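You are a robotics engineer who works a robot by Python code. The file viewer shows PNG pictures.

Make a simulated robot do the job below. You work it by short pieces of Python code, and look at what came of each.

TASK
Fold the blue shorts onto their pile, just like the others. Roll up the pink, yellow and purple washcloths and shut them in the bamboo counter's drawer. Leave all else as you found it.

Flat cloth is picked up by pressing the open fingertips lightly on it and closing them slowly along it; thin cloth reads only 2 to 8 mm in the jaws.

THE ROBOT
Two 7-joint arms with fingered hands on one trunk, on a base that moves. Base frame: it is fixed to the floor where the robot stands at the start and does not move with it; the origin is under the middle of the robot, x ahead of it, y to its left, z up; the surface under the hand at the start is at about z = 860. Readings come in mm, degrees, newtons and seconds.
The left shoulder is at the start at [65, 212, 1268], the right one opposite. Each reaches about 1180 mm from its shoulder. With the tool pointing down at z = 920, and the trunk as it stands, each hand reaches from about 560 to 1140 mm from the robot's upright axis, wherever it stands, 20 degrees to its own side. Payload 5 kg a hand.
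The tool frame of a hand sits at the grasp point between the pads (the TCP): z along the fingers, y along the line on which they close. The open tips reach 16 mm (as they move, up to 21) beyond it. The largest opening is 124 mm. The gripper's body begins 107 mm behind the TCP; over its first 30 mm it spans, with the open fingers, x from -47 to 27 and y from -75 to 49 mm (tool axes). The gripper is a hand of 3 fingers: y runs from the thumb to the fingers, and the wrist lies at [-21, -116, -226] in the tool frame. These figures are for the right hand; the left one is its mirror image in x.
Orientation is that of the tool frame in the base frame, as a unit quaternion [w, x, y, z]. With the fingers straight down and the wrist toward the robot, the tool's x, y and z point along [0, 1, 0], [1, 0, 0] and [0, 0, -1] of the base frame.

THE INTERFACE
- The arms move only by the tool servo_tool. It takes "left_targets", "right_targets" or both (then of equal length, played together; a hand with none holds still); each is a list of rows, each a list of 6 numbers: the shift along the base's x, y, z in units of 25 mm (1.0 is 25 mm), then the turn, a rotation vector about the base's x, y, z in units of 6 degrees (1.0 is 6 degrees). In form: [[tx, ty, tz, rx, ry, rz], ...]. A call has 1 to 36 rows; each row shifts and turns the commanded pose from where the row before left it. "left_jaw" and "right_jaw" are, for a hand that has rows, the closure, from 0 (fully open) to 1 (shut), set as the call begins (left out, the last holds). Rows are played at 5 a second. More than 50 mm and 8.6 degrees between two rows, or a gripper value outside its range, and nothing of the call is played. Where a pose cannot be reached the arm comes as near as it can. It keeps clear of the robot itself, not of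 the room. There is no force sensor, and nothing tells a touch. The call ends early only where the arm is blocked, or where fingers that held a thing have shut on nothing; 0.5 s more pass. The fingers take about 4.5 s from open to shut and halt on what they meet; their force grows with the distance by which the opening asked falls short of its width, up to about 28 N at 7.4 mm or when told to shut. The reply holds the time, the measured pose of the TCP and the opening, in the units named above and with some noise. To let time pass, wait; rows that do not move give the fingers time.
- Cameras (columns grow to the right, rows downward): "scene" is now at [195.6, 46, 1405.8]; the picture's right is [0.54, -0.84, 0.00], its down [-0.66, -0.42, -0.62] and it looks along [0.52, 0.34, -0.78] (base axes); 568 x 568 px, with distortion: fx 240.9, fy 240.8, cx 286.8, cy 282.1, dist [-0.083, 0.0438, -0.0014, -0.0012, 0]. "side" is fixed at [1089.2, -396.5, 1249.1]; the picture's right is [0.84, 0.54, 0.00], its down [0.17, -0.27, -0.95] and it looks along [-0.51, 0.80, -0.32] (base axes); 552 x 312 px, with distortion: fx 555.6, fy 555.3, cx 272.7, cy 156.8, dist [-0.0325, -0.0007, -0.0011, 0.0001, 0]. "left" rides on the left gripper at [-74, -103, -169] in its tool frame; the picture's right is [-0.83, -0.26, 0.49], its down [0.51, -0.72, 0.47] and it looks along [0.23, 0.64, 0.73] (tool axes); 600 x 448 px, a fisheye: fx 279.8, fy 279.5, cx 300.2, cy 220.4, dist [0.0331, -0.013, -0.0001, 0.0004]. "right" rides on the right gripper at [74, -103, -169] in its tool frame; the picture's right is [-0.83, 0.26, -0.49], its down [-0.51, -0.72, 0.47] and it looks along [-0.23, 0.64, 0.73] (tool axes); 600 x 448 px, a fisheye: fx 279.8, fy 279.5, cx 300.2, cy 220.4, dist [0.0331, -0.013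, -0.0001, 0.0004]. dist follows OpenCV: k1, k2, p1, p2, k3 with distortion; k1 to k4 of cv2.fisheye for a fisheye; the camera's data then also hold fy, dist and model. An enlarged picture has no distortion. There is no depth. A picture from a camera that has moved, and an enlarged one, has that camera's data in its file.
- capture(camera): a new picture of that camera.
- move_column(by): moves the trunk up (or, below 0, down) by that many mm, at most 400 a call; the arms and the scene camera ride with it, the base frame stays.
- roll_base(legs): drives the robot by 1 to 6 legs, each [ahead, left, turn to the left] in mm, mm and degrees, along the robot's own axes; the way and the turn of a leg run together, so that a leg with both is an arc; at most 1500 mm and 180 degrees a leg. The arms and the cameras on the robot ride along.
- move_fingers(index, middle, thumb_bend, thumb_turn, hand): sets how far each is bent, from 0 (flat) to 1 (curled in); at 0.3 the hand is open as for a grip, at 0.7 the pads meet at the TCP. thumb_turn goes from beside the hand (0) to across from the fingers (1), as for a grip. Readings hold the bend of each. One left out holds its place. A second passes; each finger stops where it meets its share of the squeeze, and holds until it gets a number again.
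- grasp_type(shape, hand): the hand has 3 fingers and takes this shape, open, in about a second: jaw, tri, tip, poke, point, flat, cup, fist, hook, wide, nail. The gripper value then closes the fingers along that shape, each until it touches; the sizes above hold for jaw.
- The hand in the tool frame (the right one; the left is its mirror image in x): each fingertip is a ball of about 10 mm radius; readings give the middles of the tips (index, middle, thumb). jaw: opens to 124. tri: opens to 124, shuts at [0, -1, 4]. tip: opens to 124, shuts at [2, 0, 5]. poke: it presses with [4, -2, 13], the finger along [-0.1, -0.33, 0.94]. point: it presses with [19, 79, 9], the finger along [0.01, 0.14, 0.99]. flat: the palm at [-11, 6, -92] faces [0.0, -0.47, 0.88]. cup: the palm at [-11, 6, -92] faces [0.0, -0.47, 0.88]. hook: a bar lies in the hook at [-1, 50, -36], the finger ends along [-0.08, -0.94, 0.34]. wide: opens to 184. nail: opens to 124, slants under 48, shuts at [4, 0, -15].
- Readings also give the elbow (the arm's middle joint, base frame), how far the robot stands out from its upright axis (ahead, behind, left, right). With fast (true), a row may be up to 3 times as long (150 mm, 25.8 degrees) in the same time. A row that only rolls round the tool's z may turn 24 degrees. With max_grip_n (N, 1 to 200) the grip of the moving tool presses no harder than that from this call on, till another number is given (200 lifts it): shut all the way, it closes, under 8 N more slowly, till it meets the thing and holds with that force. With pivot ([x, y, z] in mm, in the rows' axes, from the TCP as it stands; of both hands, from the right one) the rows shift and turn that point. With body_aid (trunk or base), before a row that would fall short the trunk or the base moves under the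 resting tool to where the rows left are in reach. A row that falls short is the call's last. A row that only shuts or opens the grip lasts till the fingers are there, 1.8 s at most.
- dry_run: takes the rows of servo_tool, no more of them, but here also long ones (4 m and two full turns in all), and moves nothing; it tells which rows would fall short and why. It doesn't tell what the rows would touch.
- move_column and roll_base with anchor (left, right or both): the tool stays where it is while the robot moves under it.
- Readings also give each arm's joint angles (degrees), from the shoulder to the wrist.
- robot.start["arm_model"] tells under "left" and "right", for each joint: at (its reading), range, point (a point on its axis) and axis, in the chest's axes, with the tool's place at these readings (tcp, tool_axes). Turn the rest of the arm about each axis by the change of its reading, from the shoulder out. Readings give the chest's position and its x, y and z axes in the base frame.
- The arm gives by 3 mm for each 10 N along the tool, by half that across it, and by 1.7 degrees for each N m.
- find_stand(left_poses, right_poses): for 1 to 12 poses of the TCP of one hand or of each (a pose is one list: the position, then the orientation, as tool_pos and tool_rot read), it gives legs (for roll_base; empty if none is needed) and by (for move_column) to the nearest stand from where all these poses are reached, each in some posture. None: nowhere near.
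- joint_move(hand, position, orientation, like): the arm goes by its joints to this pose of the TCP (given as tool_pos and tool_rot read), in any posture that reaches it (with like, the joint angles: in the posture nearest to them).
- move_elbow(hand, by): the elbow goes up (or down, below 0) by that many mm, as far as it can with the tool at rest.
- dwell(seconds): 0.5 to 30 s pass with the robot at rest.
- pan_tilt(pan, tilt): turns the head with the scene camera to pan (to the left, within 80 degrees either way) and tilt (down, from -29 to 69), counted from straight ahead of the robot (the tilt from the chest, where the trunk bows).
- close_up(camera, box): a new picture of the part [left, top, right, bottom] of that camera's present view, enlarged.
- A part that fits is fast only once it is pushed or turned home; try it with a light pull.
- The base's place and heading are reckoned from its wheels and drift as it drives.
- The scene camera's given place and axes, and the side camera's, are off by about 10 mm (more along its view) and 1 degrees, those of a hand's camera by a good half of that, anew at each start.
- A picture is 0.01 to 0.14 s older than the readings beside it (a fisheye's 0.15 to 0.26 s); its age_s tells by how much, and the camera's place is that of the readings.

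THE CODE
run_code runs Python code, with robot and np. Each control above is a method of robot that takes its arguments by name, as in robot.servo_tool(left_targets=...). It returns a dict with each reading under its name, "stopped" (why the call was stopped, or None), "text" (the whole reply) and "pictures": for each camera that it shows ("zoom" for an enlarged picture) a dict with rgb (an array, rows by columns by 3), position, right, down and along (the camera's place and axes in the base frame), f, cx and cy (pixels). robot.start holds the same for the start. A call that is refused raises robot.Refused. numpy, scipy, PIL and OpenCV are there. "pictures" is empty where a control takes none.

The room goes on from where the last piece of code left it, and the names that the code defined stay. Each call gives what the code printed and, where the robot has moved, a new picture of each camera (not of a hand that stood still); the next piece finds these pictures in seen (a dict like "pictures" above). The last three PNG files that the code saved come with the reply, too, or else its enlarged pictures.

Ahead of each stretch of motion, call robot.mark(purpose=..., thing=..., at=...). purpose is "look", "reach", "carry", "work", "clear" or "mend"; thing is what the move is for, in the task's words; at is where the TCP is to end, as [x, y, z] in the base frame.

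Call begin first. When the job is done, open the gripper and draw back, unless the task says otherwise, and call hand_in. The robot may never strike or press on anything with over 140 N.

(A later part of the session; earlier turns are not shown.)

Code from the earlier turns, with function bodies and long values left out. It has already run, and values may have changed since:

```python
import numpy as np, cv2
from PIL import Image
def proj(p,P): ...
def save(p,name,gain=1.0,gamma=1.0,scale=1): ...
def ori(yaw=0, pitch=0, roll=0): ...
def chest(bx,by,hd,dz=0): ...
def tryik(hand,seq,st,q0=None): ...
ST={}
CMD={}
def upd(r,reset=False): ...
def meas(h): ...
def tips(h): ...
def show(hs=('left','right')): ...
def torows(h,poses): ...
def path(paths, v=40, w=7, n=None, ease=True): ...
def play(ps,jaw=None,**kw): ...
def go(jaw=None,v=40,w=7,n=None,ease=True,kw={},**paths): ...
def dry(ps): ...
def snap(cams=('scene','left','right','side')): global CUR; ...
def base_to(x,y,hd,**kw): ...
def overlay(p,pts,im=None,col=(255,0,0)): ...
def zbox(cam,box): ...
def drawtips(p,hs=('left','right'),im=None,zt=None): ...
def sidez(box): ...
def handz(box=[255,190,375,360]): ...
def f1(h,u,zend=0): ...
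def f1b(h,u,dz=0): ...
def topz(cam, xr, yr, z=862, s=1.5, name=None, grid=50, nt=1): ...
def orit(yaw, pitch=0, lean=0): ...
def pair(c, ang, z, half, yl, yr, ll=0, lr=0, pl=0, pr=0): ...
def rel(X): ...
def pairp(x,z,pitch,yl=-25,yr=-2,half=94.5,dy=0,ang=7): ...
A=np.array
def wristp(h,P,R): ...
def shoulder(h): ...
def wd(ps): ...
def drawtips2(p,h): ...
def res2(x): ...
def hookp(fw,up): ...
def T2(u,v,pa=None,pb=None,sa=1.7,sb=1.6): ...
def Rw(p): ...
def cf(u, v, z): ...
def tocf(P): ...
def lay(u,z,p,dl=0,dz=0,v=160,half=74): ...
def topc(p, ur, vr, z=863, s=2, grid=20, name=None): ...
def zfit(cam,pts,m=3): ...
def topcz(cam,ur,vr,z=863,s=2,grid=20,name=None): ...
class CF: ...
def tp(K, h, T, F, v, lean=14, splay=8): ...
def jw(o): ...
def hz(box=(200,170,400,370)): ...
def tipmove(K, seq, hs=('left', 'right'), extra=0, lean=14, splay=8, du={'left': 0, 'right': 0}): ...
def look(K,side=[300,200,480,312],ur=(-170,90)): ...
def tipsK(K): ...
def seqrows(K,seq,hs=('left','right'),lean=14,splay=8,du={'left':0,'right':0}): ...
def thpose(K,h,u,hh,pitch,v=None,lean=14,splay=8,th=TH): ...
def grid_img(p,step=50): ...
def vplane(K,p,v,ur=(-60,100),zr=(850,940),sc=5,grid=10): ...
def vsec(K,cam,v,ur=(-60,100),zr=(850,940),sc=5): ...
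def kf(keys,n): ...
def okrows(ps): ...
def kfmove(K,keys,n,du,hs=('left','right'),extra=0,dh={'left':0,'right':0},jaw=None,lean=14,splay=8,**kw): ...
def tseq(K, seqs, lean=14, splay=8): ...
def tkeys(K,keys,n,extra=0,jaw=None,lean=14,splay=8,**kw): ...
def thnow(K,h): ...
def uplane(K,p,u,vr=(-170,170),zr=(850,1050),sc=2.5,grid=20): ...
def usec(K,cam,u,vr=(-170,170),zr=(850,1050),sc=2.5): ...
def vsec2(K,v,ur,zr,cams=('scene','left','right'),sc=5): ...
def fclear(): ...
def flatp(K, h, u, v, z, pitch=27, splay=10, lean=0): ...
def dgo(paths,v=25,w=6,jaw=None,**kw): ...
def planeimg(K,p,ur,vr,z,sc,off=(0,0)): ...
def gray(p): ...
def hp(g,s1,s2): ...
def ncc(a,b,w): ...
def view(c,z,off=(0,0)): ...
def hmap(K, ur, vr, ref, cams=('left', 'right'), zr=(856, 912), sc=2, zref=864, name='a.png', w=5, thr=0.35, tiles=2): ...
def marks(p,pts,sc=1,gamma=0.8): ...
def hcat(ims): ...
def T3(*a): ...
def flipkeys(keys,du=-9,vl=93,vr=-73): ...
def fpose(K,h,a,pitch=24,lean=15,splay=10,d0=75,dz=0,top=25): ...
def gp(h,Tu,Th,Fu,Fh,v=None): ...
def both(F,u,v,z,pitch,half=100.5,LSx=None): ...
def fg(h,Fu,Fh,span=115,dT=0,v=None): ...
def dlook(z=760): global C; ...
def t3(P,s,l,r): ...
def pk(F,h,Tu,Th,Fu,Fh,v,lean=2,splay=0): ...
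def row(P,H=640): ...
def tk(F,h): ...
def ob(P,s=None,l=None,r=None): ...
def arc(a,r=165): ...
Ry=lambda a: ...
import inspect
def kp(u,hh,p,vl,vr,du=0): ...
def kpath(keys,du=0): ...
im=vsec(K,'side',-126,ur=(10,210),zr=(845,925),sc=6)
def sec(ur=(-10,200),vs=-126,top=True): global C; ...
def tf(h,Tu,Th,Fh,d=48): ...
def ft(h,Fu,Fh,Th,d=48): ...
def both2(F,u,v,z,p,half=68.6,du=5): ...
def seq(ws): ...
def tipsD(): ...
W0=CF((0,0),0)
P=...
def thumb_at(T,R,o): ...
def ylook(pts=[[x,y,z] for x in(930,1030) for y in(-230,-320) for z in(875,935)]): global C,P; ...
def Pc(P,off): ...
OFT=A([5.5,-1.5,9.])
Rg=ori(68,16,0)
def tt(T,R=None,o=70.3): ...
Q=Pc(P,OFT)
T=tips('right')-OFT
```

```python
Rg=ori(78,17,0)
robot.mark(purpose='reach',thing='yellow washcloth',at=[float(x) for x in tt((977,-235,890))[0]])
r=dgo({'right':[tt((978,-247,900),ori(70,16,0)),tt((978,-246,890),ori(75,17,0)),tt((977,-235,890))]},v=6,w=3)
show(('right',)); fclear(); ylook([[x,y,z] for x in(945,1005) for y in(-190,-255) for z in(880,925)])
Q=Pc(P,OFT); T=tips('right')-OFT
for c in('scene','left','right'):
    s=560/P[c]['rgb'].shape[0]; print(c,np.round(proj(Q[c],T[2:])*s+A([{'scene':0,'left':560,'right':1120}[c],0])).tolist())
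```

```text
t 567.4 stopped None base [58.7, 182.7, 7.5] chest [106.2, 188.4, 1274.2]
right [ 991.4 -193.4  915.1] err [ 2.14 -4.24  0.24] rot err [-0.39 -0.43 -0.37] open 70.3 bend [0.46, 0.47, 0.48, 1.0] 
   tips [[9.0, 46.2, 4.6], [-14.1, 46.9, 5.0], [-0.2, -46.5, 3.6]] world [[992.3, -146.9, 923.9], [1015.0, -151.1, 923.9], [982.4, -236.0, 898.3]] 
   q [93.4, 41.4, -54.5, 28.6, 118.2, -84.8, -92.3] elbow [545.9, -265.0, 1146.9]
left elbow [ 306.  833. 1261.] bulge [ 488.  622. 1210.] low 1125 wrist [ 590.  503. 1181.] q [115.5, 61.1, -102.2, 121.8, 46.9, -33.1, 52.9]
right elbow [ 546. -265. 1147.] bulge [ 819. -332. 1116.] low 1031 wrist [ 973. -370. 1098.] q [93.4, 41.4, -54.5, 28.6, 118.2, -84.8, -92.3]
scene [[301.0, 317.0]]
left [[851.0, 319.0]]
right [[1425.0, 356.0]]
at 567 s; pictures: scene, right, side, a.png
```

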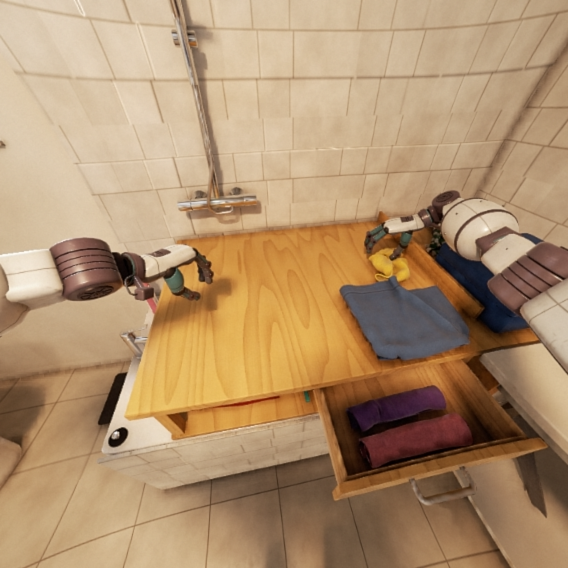

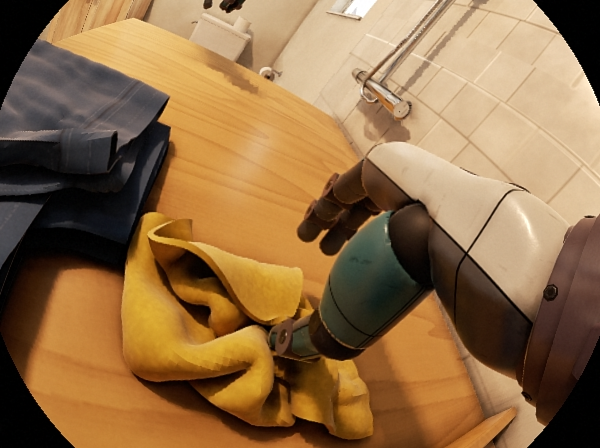

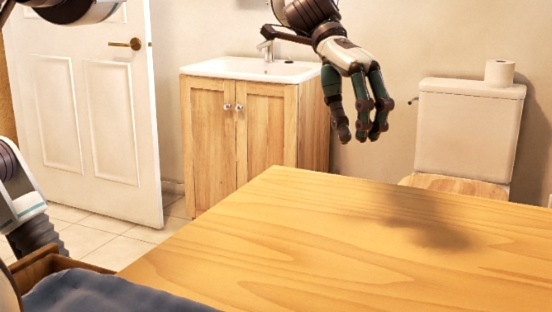

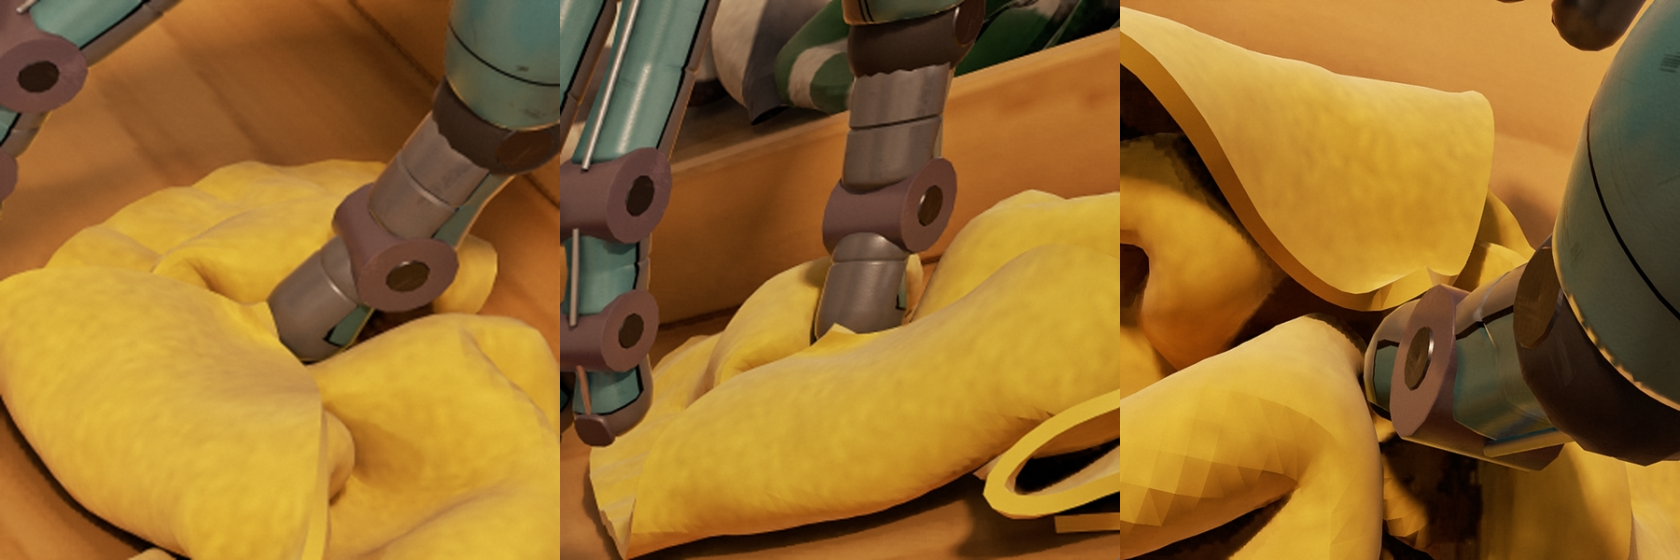

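```python
P0,R0=CMD['right']
P1=P0-36*R0[:,1]+A([-6,0,3.])
ps=path({'right':[(P1,R0)]},n=13,ease=False); ps['right']+= [ps['right'][-1]]*2
d=robot.dry_run(right_targets=torows('right',ps['right'])); assert 'every row' in d['text'],d['text']
robot.mark(purpose='reach',thing='yellow washcloth',at=[float(x) for x in P1])
r=play(ps,jaw={'right':1.0})
print(ST['right_fingertips'],ST['right_opening']); fclear()
ylook([[x,y,z] for x in(935,1005) for y in(-180,-265) for z in(875,925)])
```

```text
[[10.1, 6.1, 6.2], [-16.0, 1.0, 2.1], [-2.6, -7.4, 2.7]] 0.0
left elbow [ 306.  833. 1261.] bulge [ 488.  622. 1210.] low 1125 wrist [ 591.  503. 1181.] q [115.5, 61.1, -102.2, 121.8, 46.9, -33.1, 52.9]
right elbow [ 541. -272. 1147.] bulge [ 809. -356. 1111.] low 1026 wrist [ 960. -403. 1091.] q [93.1, 42.3, -53.4, 25.8, 117.8, -87.2, -95.2]
at 571 s; pictures: scene, right, side, a.png
```

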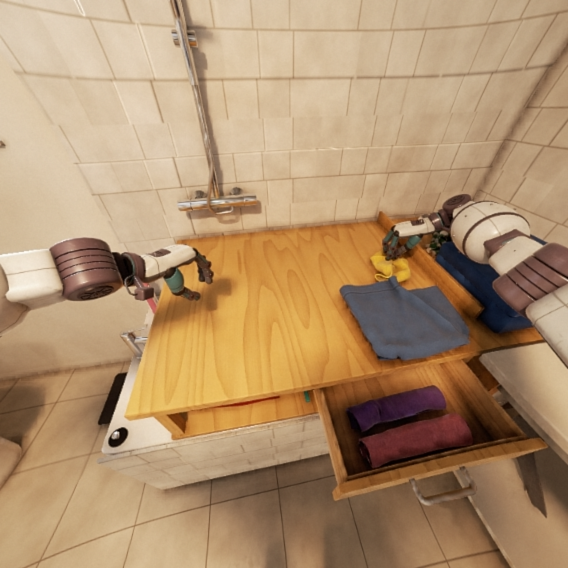

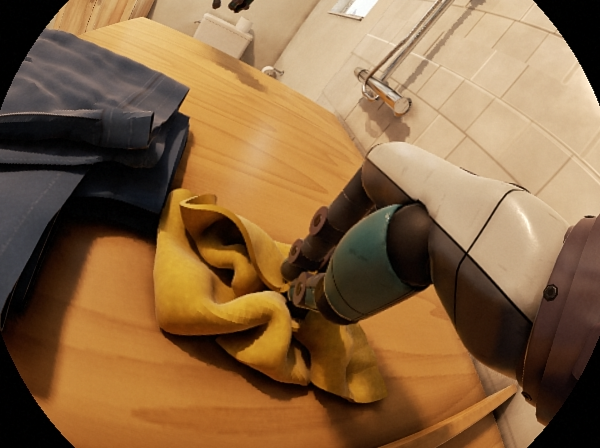

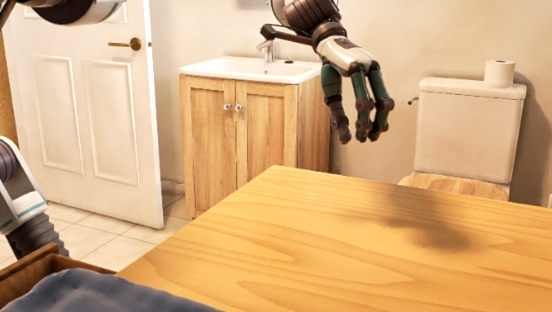

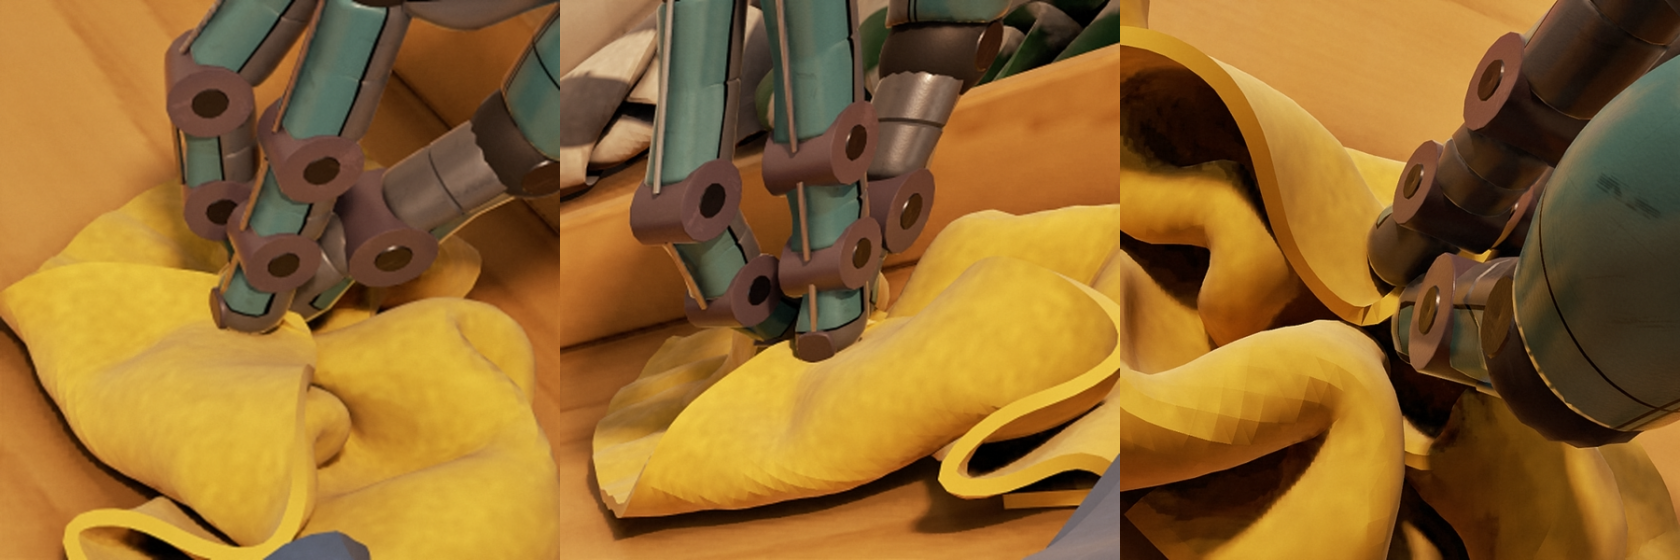

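```python
P0,R0=CMD['right']
robot.mark(purpose='carry',thing='yellow washcloth',at=[955,-205,990])
r=dgo({'right':[(P0+A([-3,6,30.]),ori(76,15,0)),(A([958,-200,985.]),ori(66,12,0))]},v=14,w=4)
print(ST['right_fingertips'],ST['right_opening']); fclear()
ylook([[x,y,z] for x in(880,1040) for y in(-140,-290) for z in(865,1000)])
```

```text
[[10.1, 6.1, 6.2], [-16.0, 1.0, 2.1], [-3.4, -6.3, 1.5]] 0.0
left elbow [ 306.  833. 1261.] bulge [ 488.  622. 1210.] low 1125 wrist [ 591.  503. 1181.] q [115.5, 61.1, -102.2, 121.8, 46.9, -33.1, 52.9]
right elbow [ 472. -361. 1164.] bulge [ 755. -359. 1177.] low 1092 wrist [ 915. -357. 1184.] q [90.5, 55.9, -56.1, 58.1, 115.4, -71.5, -67.2]
at 573 s; pictures: scene, right, side, a.png
```

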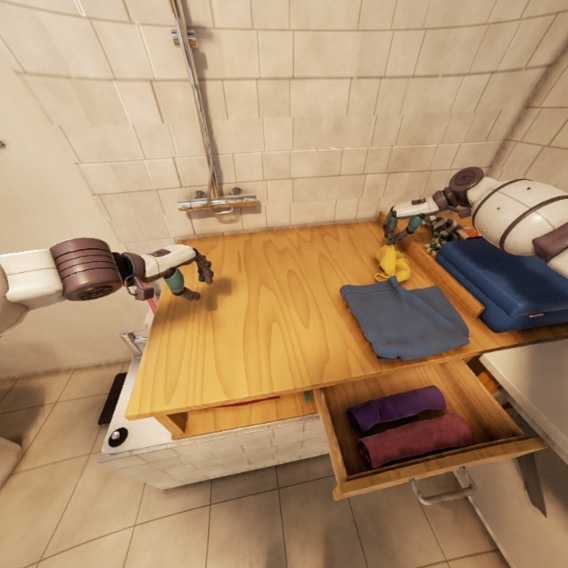

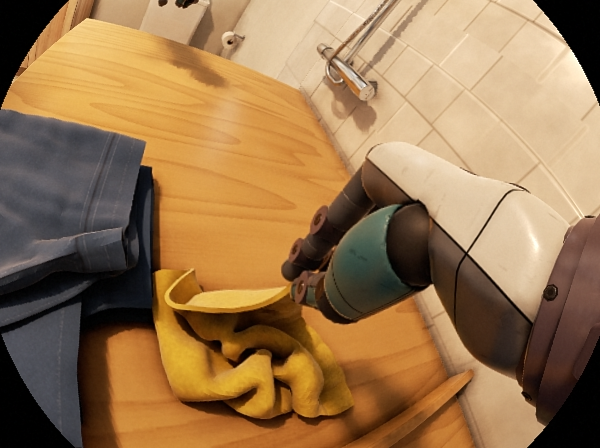

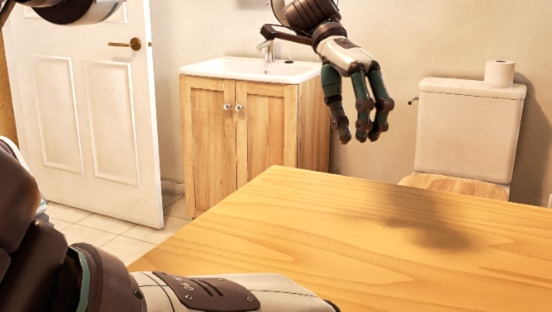

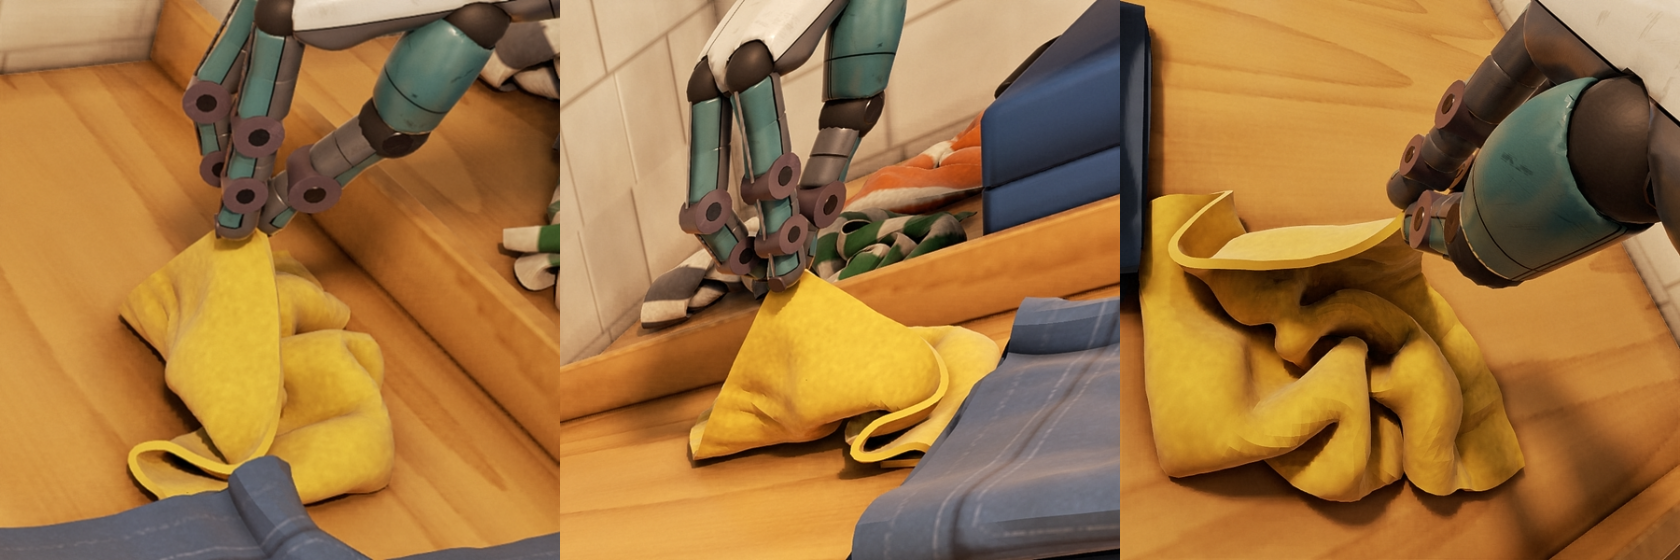

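```python
pr=[(A([975,-150,1080.]),ori(52,12,0)),(A([975,-20,1170.]),ori(34,14,2)),(A([930,120,1215.]),ori(16,18,4)),(A([870,190,1215.]),ori(6,20,5))]
ps=path({'right':pr},v=32,w=5); print(len(ps['right']))
d=robot.dry_run(right_targets=torows('right',ps['right'])); print(d['text'][:300])
if 'every row' in d['text']:
    robot.mark(purpose='carry',thing='yellow washcloth',at=[870,190,1215])
    r=play(ps)
    print(ST['right_fingertips'],ST['right_opening']); fclear()
    C=snap(); pts=[[x,y,z] for x in(780,960) for y in(70,310) for z in(855,1220)]
    P={c:zfit(c,pts) for c in('scene','left','side')}
    Image.fromarray(row(P,560)).save('a.png')
```

```text
18
every row is in reach
right fingertips at the last pose, as now bent (base frame): [[879.0, 198.0, 1212.0], [876.0, 171.0, 1212.0], [868.0, 183.0, 1211.0]]
[[10.7, 3.0, 4.9], [-16.7, 6.8, 5.5], [-3.5, -8.6, 0.8]] 0.4
left elbow [ 306.  833. 1262.] bulge [ 488.  622. 1210.] low 1125 wrist [ 591.  503. 1181.] q [115.3, 61.1, -102.2, 121.7, 46.7, -33.0, 53.0]
right elbow [ 557. -274. 1255.] bulge [ 645.  -17. 1339.] low 1254 wrist [ 694.  127. 1387.] q [111.0, 43.4, -70.2, 112.0, 43.4, -80.0, 67.6]
at 577 s; pictures: scene, right, side
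```

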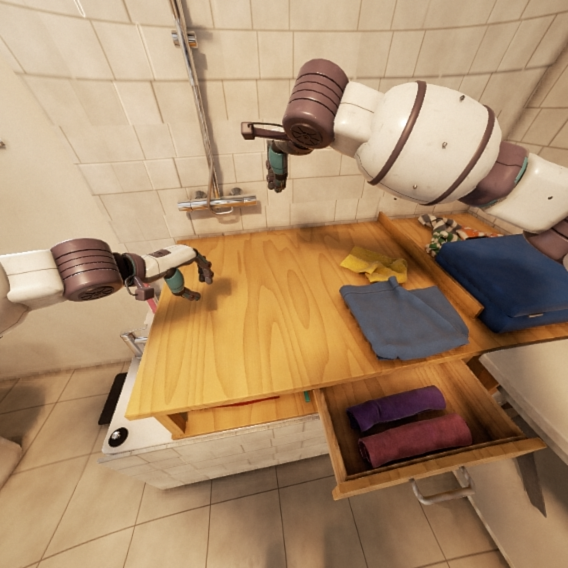

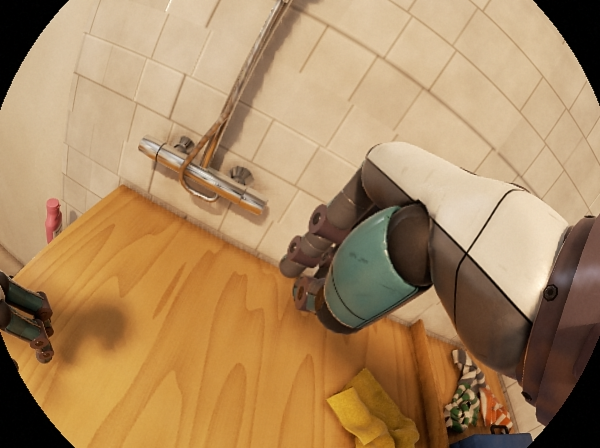

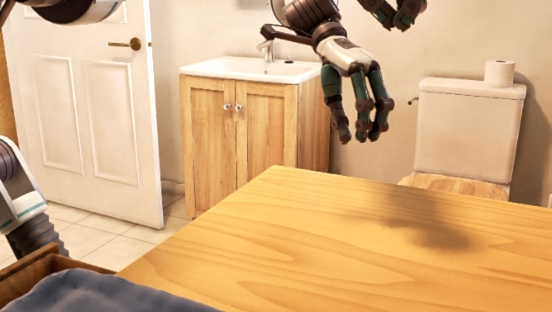

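```python
C=snap(); pts=[[x,y,z] for x in(850,1090) for y in(20,-310) for z in(855,920)]
P={c:zfit(c,pts) for c in('scene','left','right')}
Image.fromarray(row(P,560)).save('a.png')
Image.fromarray(np.hstack([W0.top(c,ur=(820,1120),vr=(-330,40),z=866,sc=2.0) for c in('scene','right')])).save('b.png')
```

```text
at 577 s; pictures: a.png, b.png
```

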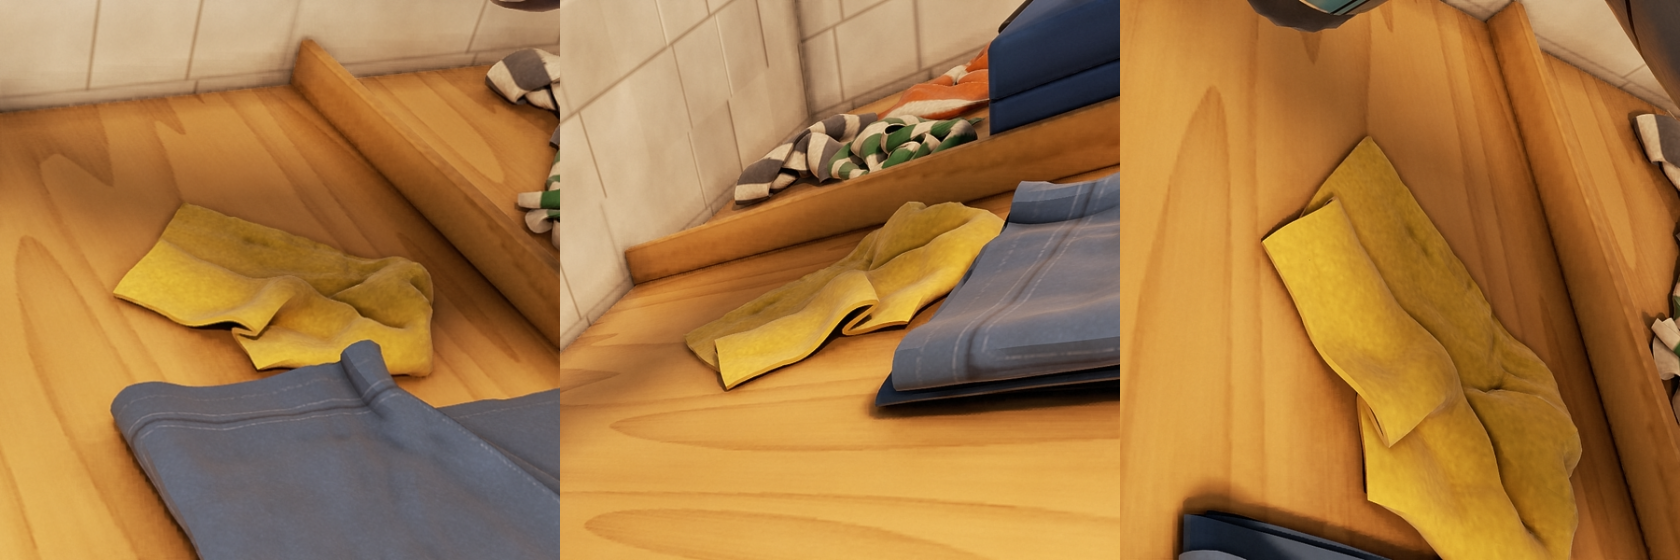

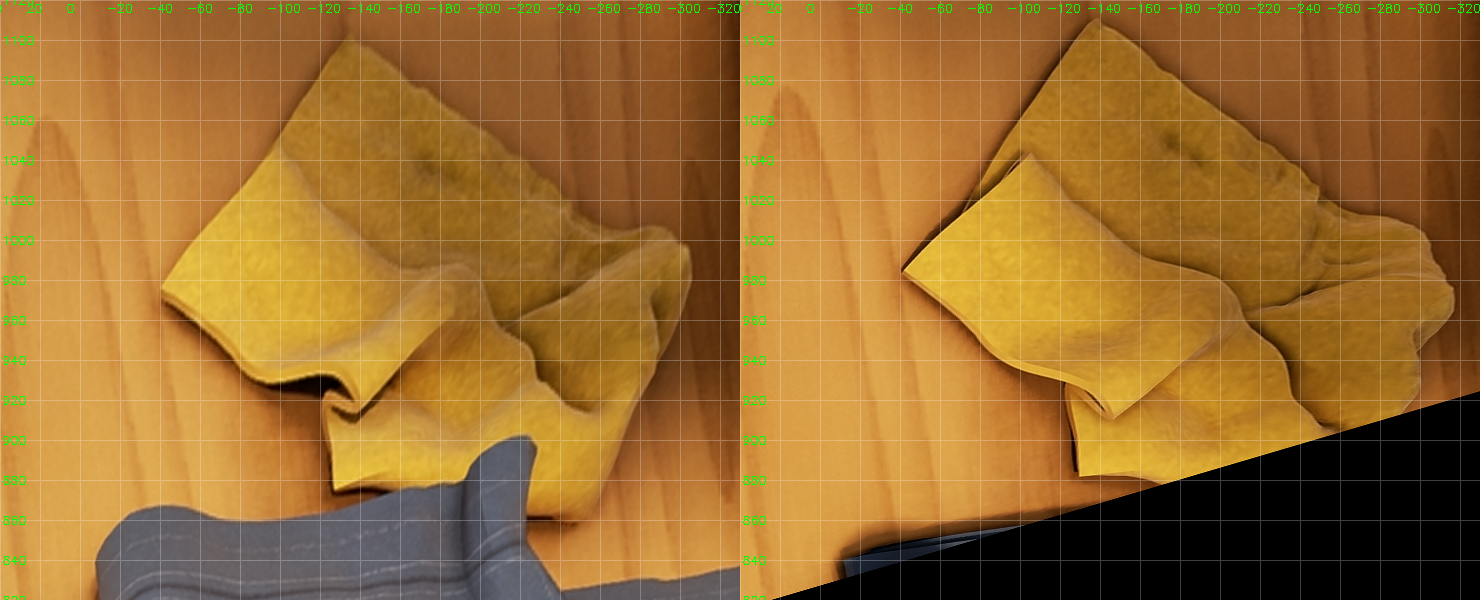

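```python
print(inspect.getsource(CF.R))
for yl,ll,yr,lr in((40,12,47,4),(45,15,50,4),(35,12,45,5),(50,18,50,4)):
    FA=CF((967,-90),yl); FB=CF((1057,-160),yr)
    L1=pk(FA,'left',-33,45,33,45,0,lean=ll)[0]; L2=pk(FA,'left',-33,-3,33,-3,0,lean=ll)[0]
    R1=pk(FB,'right',-33,45,33,45,0,lean=lr)[0]; R2=pk(FB,'right',-33,-3,33,-3,0,lean=lr)[0]
    pl=[(A([800,270,1015.]),ori(-8,12,-6)),(A([915,20,1000.]),ori(25,4,-10)),L1,L2]
    pr=[(A([950,10,1150.]),ori(22,12,4)),(A([1040,-130,1020.]),ori(42,3,4)),R1,R2]
    ps=path({'left':pl,'right':pr},v=40,w=7)
    d=robot.dry_run(**{h+'_targets':torows(h,ps[h]) for h in ps}); print(yl,ll,yr,lr,len(ps['left']),d['text'][:420].replace('\n',' | '))
    print('   wrists',np.round(wristp('left',*L2)),np.round(wristp('right',*R2)))
```

```text
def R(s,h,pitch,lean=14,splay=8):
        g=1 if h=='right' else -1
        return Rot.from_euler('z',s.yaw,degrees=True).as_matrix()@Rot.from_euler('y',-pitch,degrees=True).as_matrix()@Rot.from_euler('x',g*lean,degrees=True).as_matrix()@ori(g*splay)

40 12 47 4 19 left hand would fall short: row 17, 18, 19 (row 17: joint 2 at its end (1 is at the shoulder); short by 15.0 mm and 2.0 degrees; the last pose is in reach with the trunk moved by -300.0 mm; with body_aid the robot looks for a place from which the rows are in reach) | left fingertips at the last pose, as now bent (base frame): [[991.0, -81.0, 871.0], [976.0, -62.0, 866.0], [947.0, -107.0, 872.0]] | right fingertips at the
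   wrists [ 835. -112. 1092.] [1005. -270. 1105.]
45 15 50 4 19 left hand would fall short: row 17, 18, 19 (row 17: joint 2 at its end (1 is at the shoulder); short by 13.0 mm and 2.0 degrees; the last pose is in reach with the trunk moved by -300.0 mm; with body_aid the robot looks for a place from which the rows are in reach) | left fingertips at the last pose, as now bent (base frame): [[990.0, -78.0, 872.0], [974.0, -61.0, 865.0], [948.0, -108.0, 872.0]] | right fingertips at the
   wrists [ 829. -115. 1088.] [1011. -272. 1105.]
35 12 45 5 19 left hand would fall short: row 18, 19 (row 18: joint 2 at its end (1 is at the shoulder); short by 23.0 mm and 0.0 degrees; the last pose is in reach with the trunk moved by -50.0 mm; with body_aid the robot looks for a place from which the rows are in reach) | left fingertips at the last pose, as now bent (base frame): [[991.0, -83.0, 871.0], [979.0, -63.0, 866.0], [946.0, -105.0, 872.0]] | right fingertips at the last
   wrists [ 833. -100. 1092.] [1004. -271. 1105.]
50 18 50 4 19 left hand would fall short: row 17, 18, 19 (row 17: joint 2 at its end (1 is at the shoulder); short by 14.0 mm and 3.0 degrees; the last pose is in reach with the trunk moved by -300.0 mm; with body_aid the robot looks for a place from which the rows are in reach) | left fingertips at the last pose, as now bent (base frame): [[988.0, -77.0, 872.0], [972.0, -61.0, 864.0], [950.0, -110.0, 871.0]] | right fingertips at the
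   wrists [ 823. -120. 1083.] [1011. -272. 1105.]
at 577 s; pictures: scene, side
```

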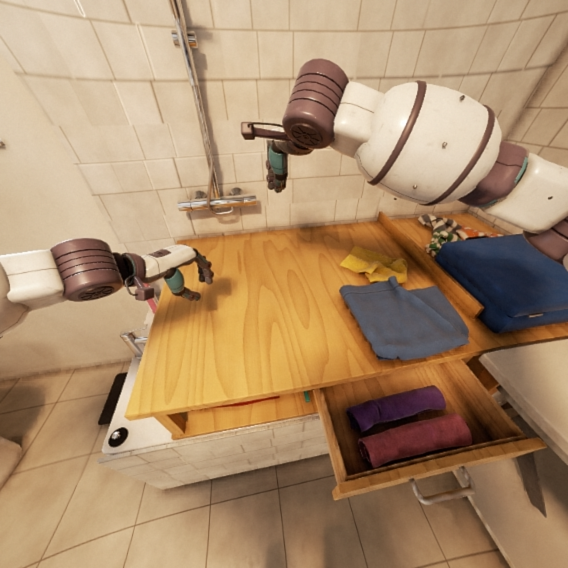

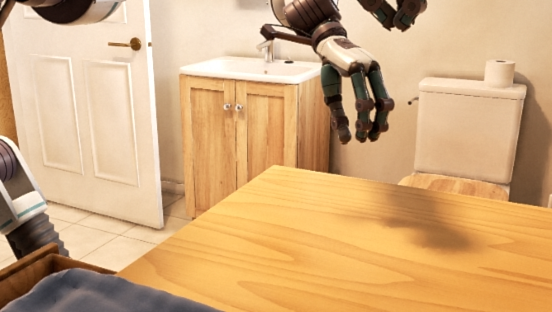

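```python
for yl,ll in((20,8),(20,12),(25,12),(25,15),(30,15),(30,18)):
    FA=CF((968,-86),yl); FB=CF((1057,-160),45)
    L1=pk(FA,'left',-31,45,31,45,0,lean=ll)[0]; L2=pk(FA,'left',-31,-3,31,-3,0,lean=ll)[0]
    R1=pk(FB,'right',-33,45,33,45,0,lean=4)[0]; R2=pk(FB,'right',-33,-3,33,-3,0,lean=4)[0]
    pl=[(A([800,270,1015.]),ori(-10,12,-6)),(A([915,20,1000.]),ori(12,4,-10)),L1,L2]
    pr=[(A([950,10,1150.]),ori(22,12,4)),(A([1040,-130,1020.]),ori(42,3,4)),R1,R2]
    ps=path({'left':pl,'right':pr},v=40,w=7)
    d=robot.dry_run(**{h+'_targets':torows(h,ps[h]) for h in ps}); print(yl,ll,len(ps['left']),d['text'].split('\n')[0][:250],np.round(wristp('left',*L2)))
print({k:v for k,v in ST.items() if 'ahead' in k or 'stands' in k or 'reach' in k})
```

```text
20 8 19 every row is in reach [ 841.  -76. 1096.]
20 12 19 every row is in reach [ 836.  -61. 1092.]
25 12 19 every row is in reach [ 834.  -73. 1092.]
25 15 19 every row is in reach [ 830.  -62. 1088.]
30 15 19 every row is in reach [ 828.  -75. 1088.]
30 18 19 every row is in reach [ 822.  -65. 1083.]
{'stands out': [850.0, 260.0, 700.0, 600.0], 'right hand out of reach, approached as far as the arm can': 'row 1'}
at 577 s; pictures: scene, side
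```

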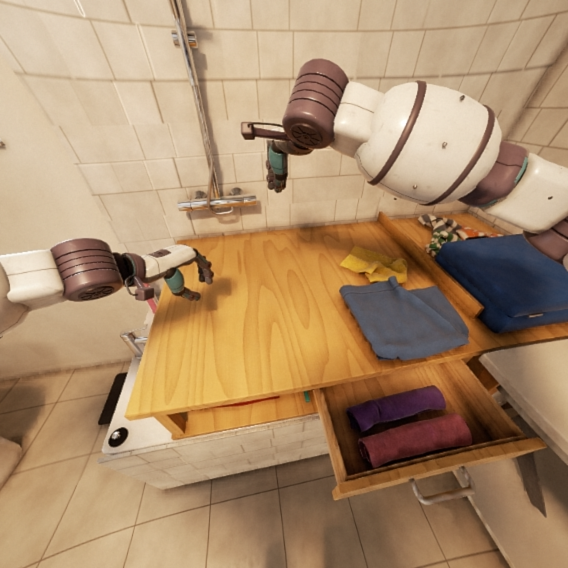

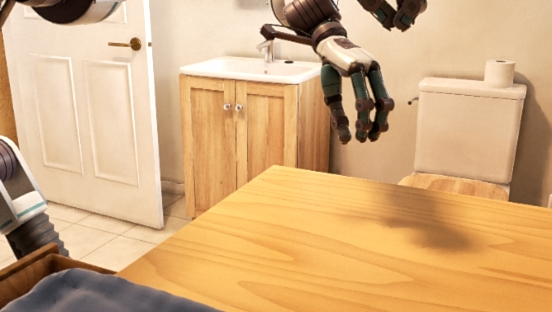

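```python
FA=CF((968,-86),24); FB=CF((1057,-160),45)
L1=pk(FA,'left',-31,42,31,42,0,lean=11)[0]; R1=pk(FB,'right',-33,42,33,42,0,lean=4)[0]
pl=[(A([800,270,1015.]),ori(-10,12,-6)),(A([915,20,1000.]),ori(12,4,-10)),L1]
pr=[(A([950,10,1150.]),ori(22,12,4)),(A([1040,-130,1020.]),ori(42,3,4)),R1]
robot.mark(purpose='mend',thing='yellow washcloth',at=[float(x) for x in R1[0]])
r=dgo({'left':pl,'right':pr},v=38,w=6,jaw={'left':jw(41),'right':jw(44)})
show(); fclear()
C=snap()
Image.fromarray(np.hstack([W0.top(c,ur=(880,1130),vr=(-250,0),z=z,sc=3) for c,z in(('left',864),('right',870))])).save('a.png')
save(hz((170,150,420,400)),'c.png')
```

```text
t 581.9 stopped None base [58.7, 182.7, 7.5] chest [106.2, 188.7, 1274.1]
left [968.  -86.  919.6] err [-0.13 -0.94 -0.52] rot err [-0.5   0.23 -0.08] open 41.0 bend [0.57, 0.57, 0.57, 1.0] 
   tips [[-8.3, 29.9, 5.1], [16.0, 29.8, 4.6], [-0.1, -31.4, 2.9]] world [[999.0, -82.2, 916.0], [989.2, -60.4, 911.7], [939.6, -99.4, 917.0]] 
   q [105.3, -20.1, -93.1, 40.5, 47.8, -68.4, 90.8] elbow [550.2, 260.0, 1192.0]
right [1060.2 -163.5  926.5] err [ 2.64 -3.65  0.01] rot err [-0.6  -0.15 -0.06] open 44.5 bend [0.56, 0.56, 0.55, 1.0] 
   tips [[9.0, 32.4, 5.5], [-16.4, 30.4, 4.3], [-0.7, -33.5, 3.3]] world [[1076.5, -134.0, 921.4], [1093.1, -153.5, 921.0], [1036.8, -187.5, 923.4]] 
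   q [98.7, 39.7, -64.7, 36.7, 100.3, -65.1, -48.9] elbow [561.8, -249.0, 1171.9]
left elbow [ 550.  260. 1192.] bulge [ 734.   47. 1157.] low 1072 wrist [ 837.  -73. 1138.] q [105.3, -20.1, -93.1, 40.5, 47.8, -68.4, 90.8]
right elbow [ 562. -249. 1172.] bulge [ 844. -262. 1159.] low 1074 wrist [1003. -269. 1151.] q [98.7, 39.7, -64.7, 36.7, 100.3, -65.1, -48.9]
at 582 s; pictures: scene, right, left, side, a.png, c.png
```

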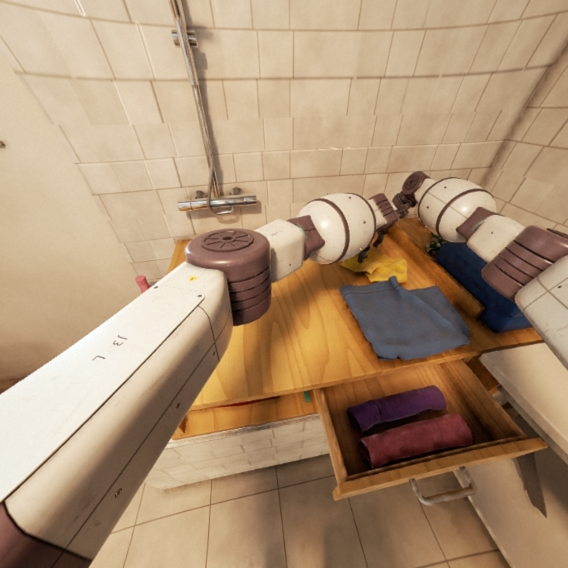

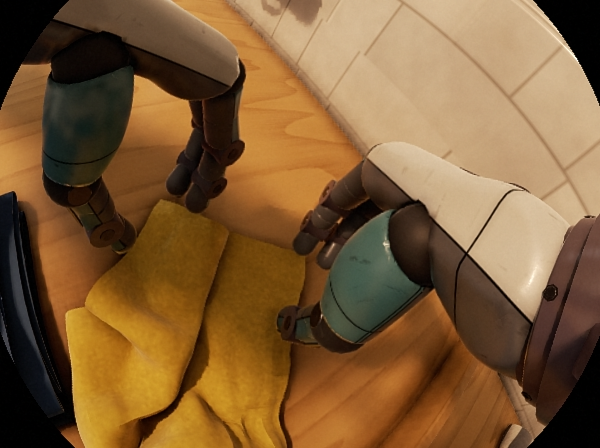

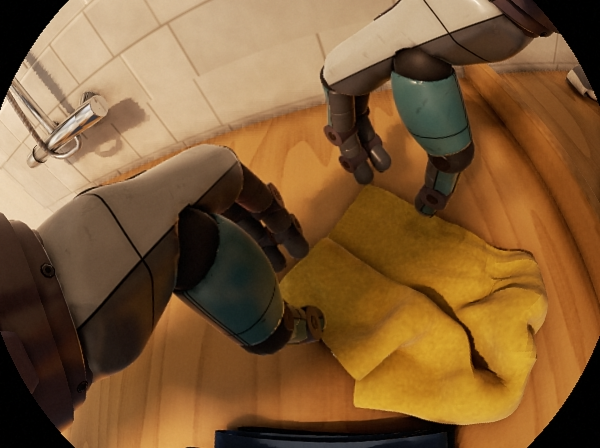

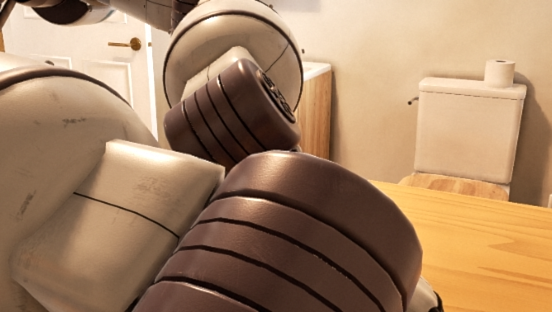

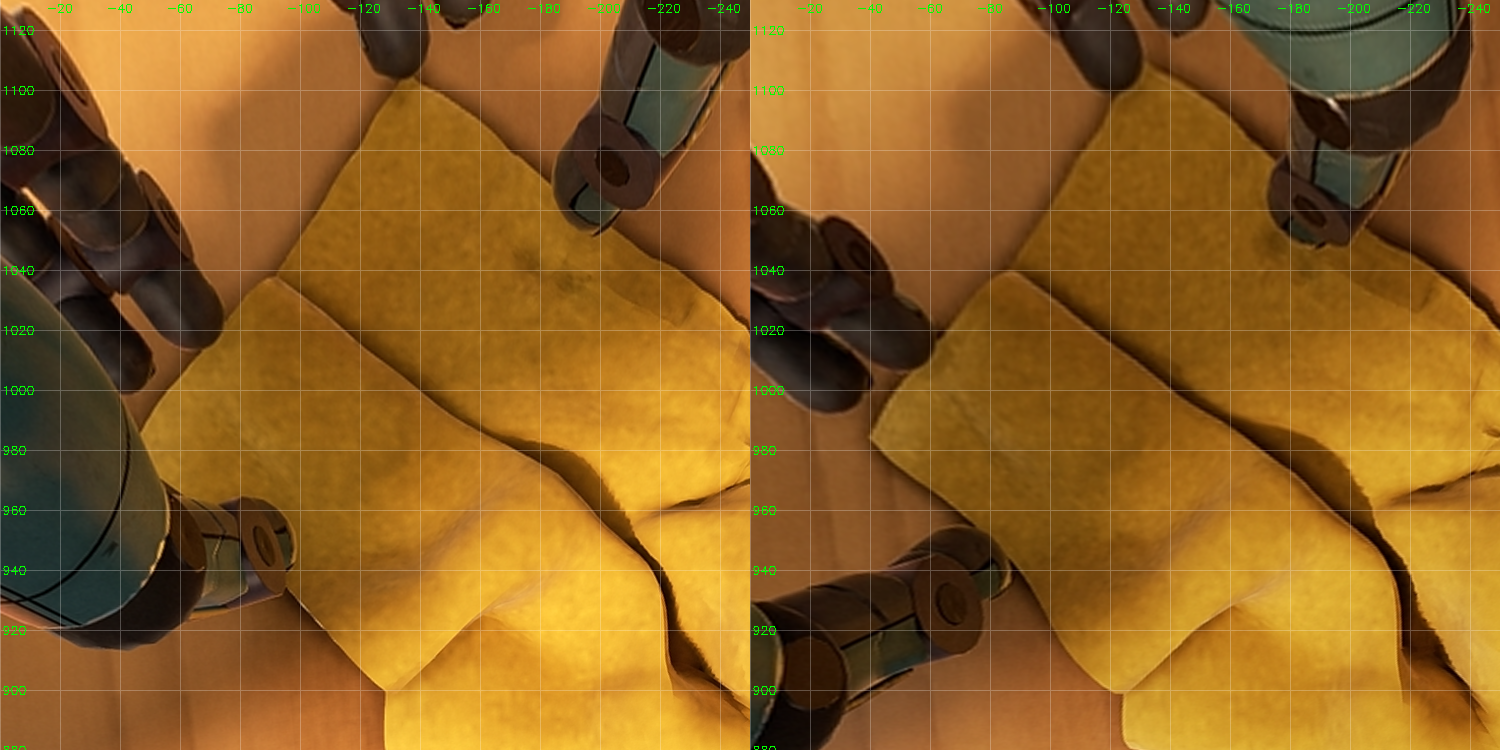

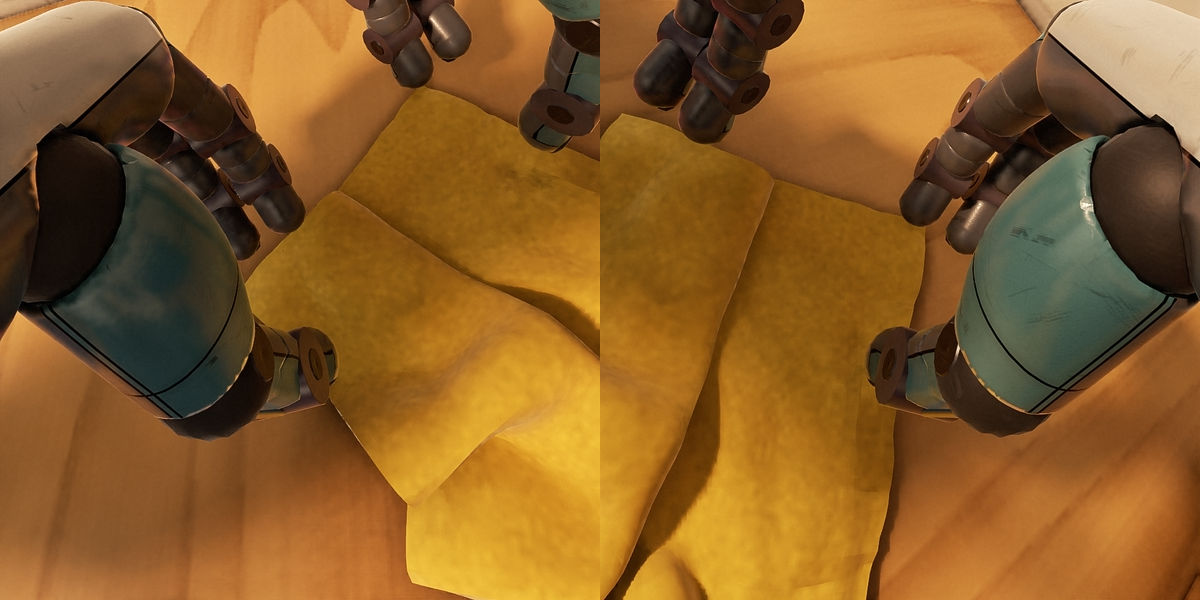

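```python
FA=CF((969,-87.5),24); FB=CF((1061,-152),51)
L2=pk(FA,'left',-31,-4.5,31,0,0,lean=10)[0]; R2=pk(FB,'right',-33,-3.5,33,-1.5,0,lean=4)[0]
up=lambda q,dz:(q[0]+A([0,0,dz]),q[1])
robot.mark(purpose='reach',thing='yellow washcloth',at=[float(x) for x in R2[0]])
r=dgo({'left':[up(L2,12),L2],'right':[up(R2,12),R2]},v=11,w=4)
show(); fclear()
C=snap()
Image.fromarray(np.hstack([W0.top(c,ur=(880,1130),vr=(-250,0),z=z,sc=3) for c,z in(('left',864),('right',870))])).save('a.png')
save(hz((170,150,420,400)),'c.png')
```

```text
t 583.6 stopped None base [58.7, 182.7, 7.5] chest [104.9, 188.7, 1275.1]
left [968.4 -87.8 878.6] err [-0.49 -1.05  2.69] rot err [-0.25 -0.03 -0.2 ] open 41.4 bend [0.57, 0.57, 0.56, 1.0] 
   tips [[-8.9, 29.5, 4.8], [16.0, 29.8, 4.6], [-0.1, -31.4, 2.9]] world [[999.4, -84.6, 877.6], [990.0, -61.9, 873.4], [940.2, -100.9, 873.5]] 
   q [101.1, -21.8, -93.9, 38.1, 39.5, -66.8, 92.8] elbow [539.0, 244.9, 1163.0]
right [1063.8 -155.7  884.2] err [ 2.34 -3.81  2.2 ] rot err [-0.56  0.1   0.02] open 44.5 bend [0.56, 0.56, 0.55, 1.0] 
   tips [[9.0, 32.4, 5.5], [-16.4, 30.4, 4.3], [-1.5, -33.1, 2.9]] world [[1077.0, -124.6, 880.0], [1095.5, -142.1, 879.5], [1044.0, -182.2, 880.5]] 
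   q [98.1, 32.7, -61.3, 22.2, 102.9, -67.9, -64.4] elbow [584.1, -197.0, 1163.0]
left elbow [ 539.  245. 1163.] bulge [ 721.   34. 1115.] low 1030 wrist [ 824.  -85. 1088.] q [101.1, -21.8, -93.9, 38.1, 39.5, -66.8, 92.8]
right elbow [ 584. -197. 1163.] bulge [ 860. -245. 1126.] low 1041 wrist [1016. -272. 1106.] q [98.1, 32.7, -61.3, 22.2, 102.9, -67.9, -64.4]
at 584 s; pictures: scene, right, left, side, a.png, c.png
```

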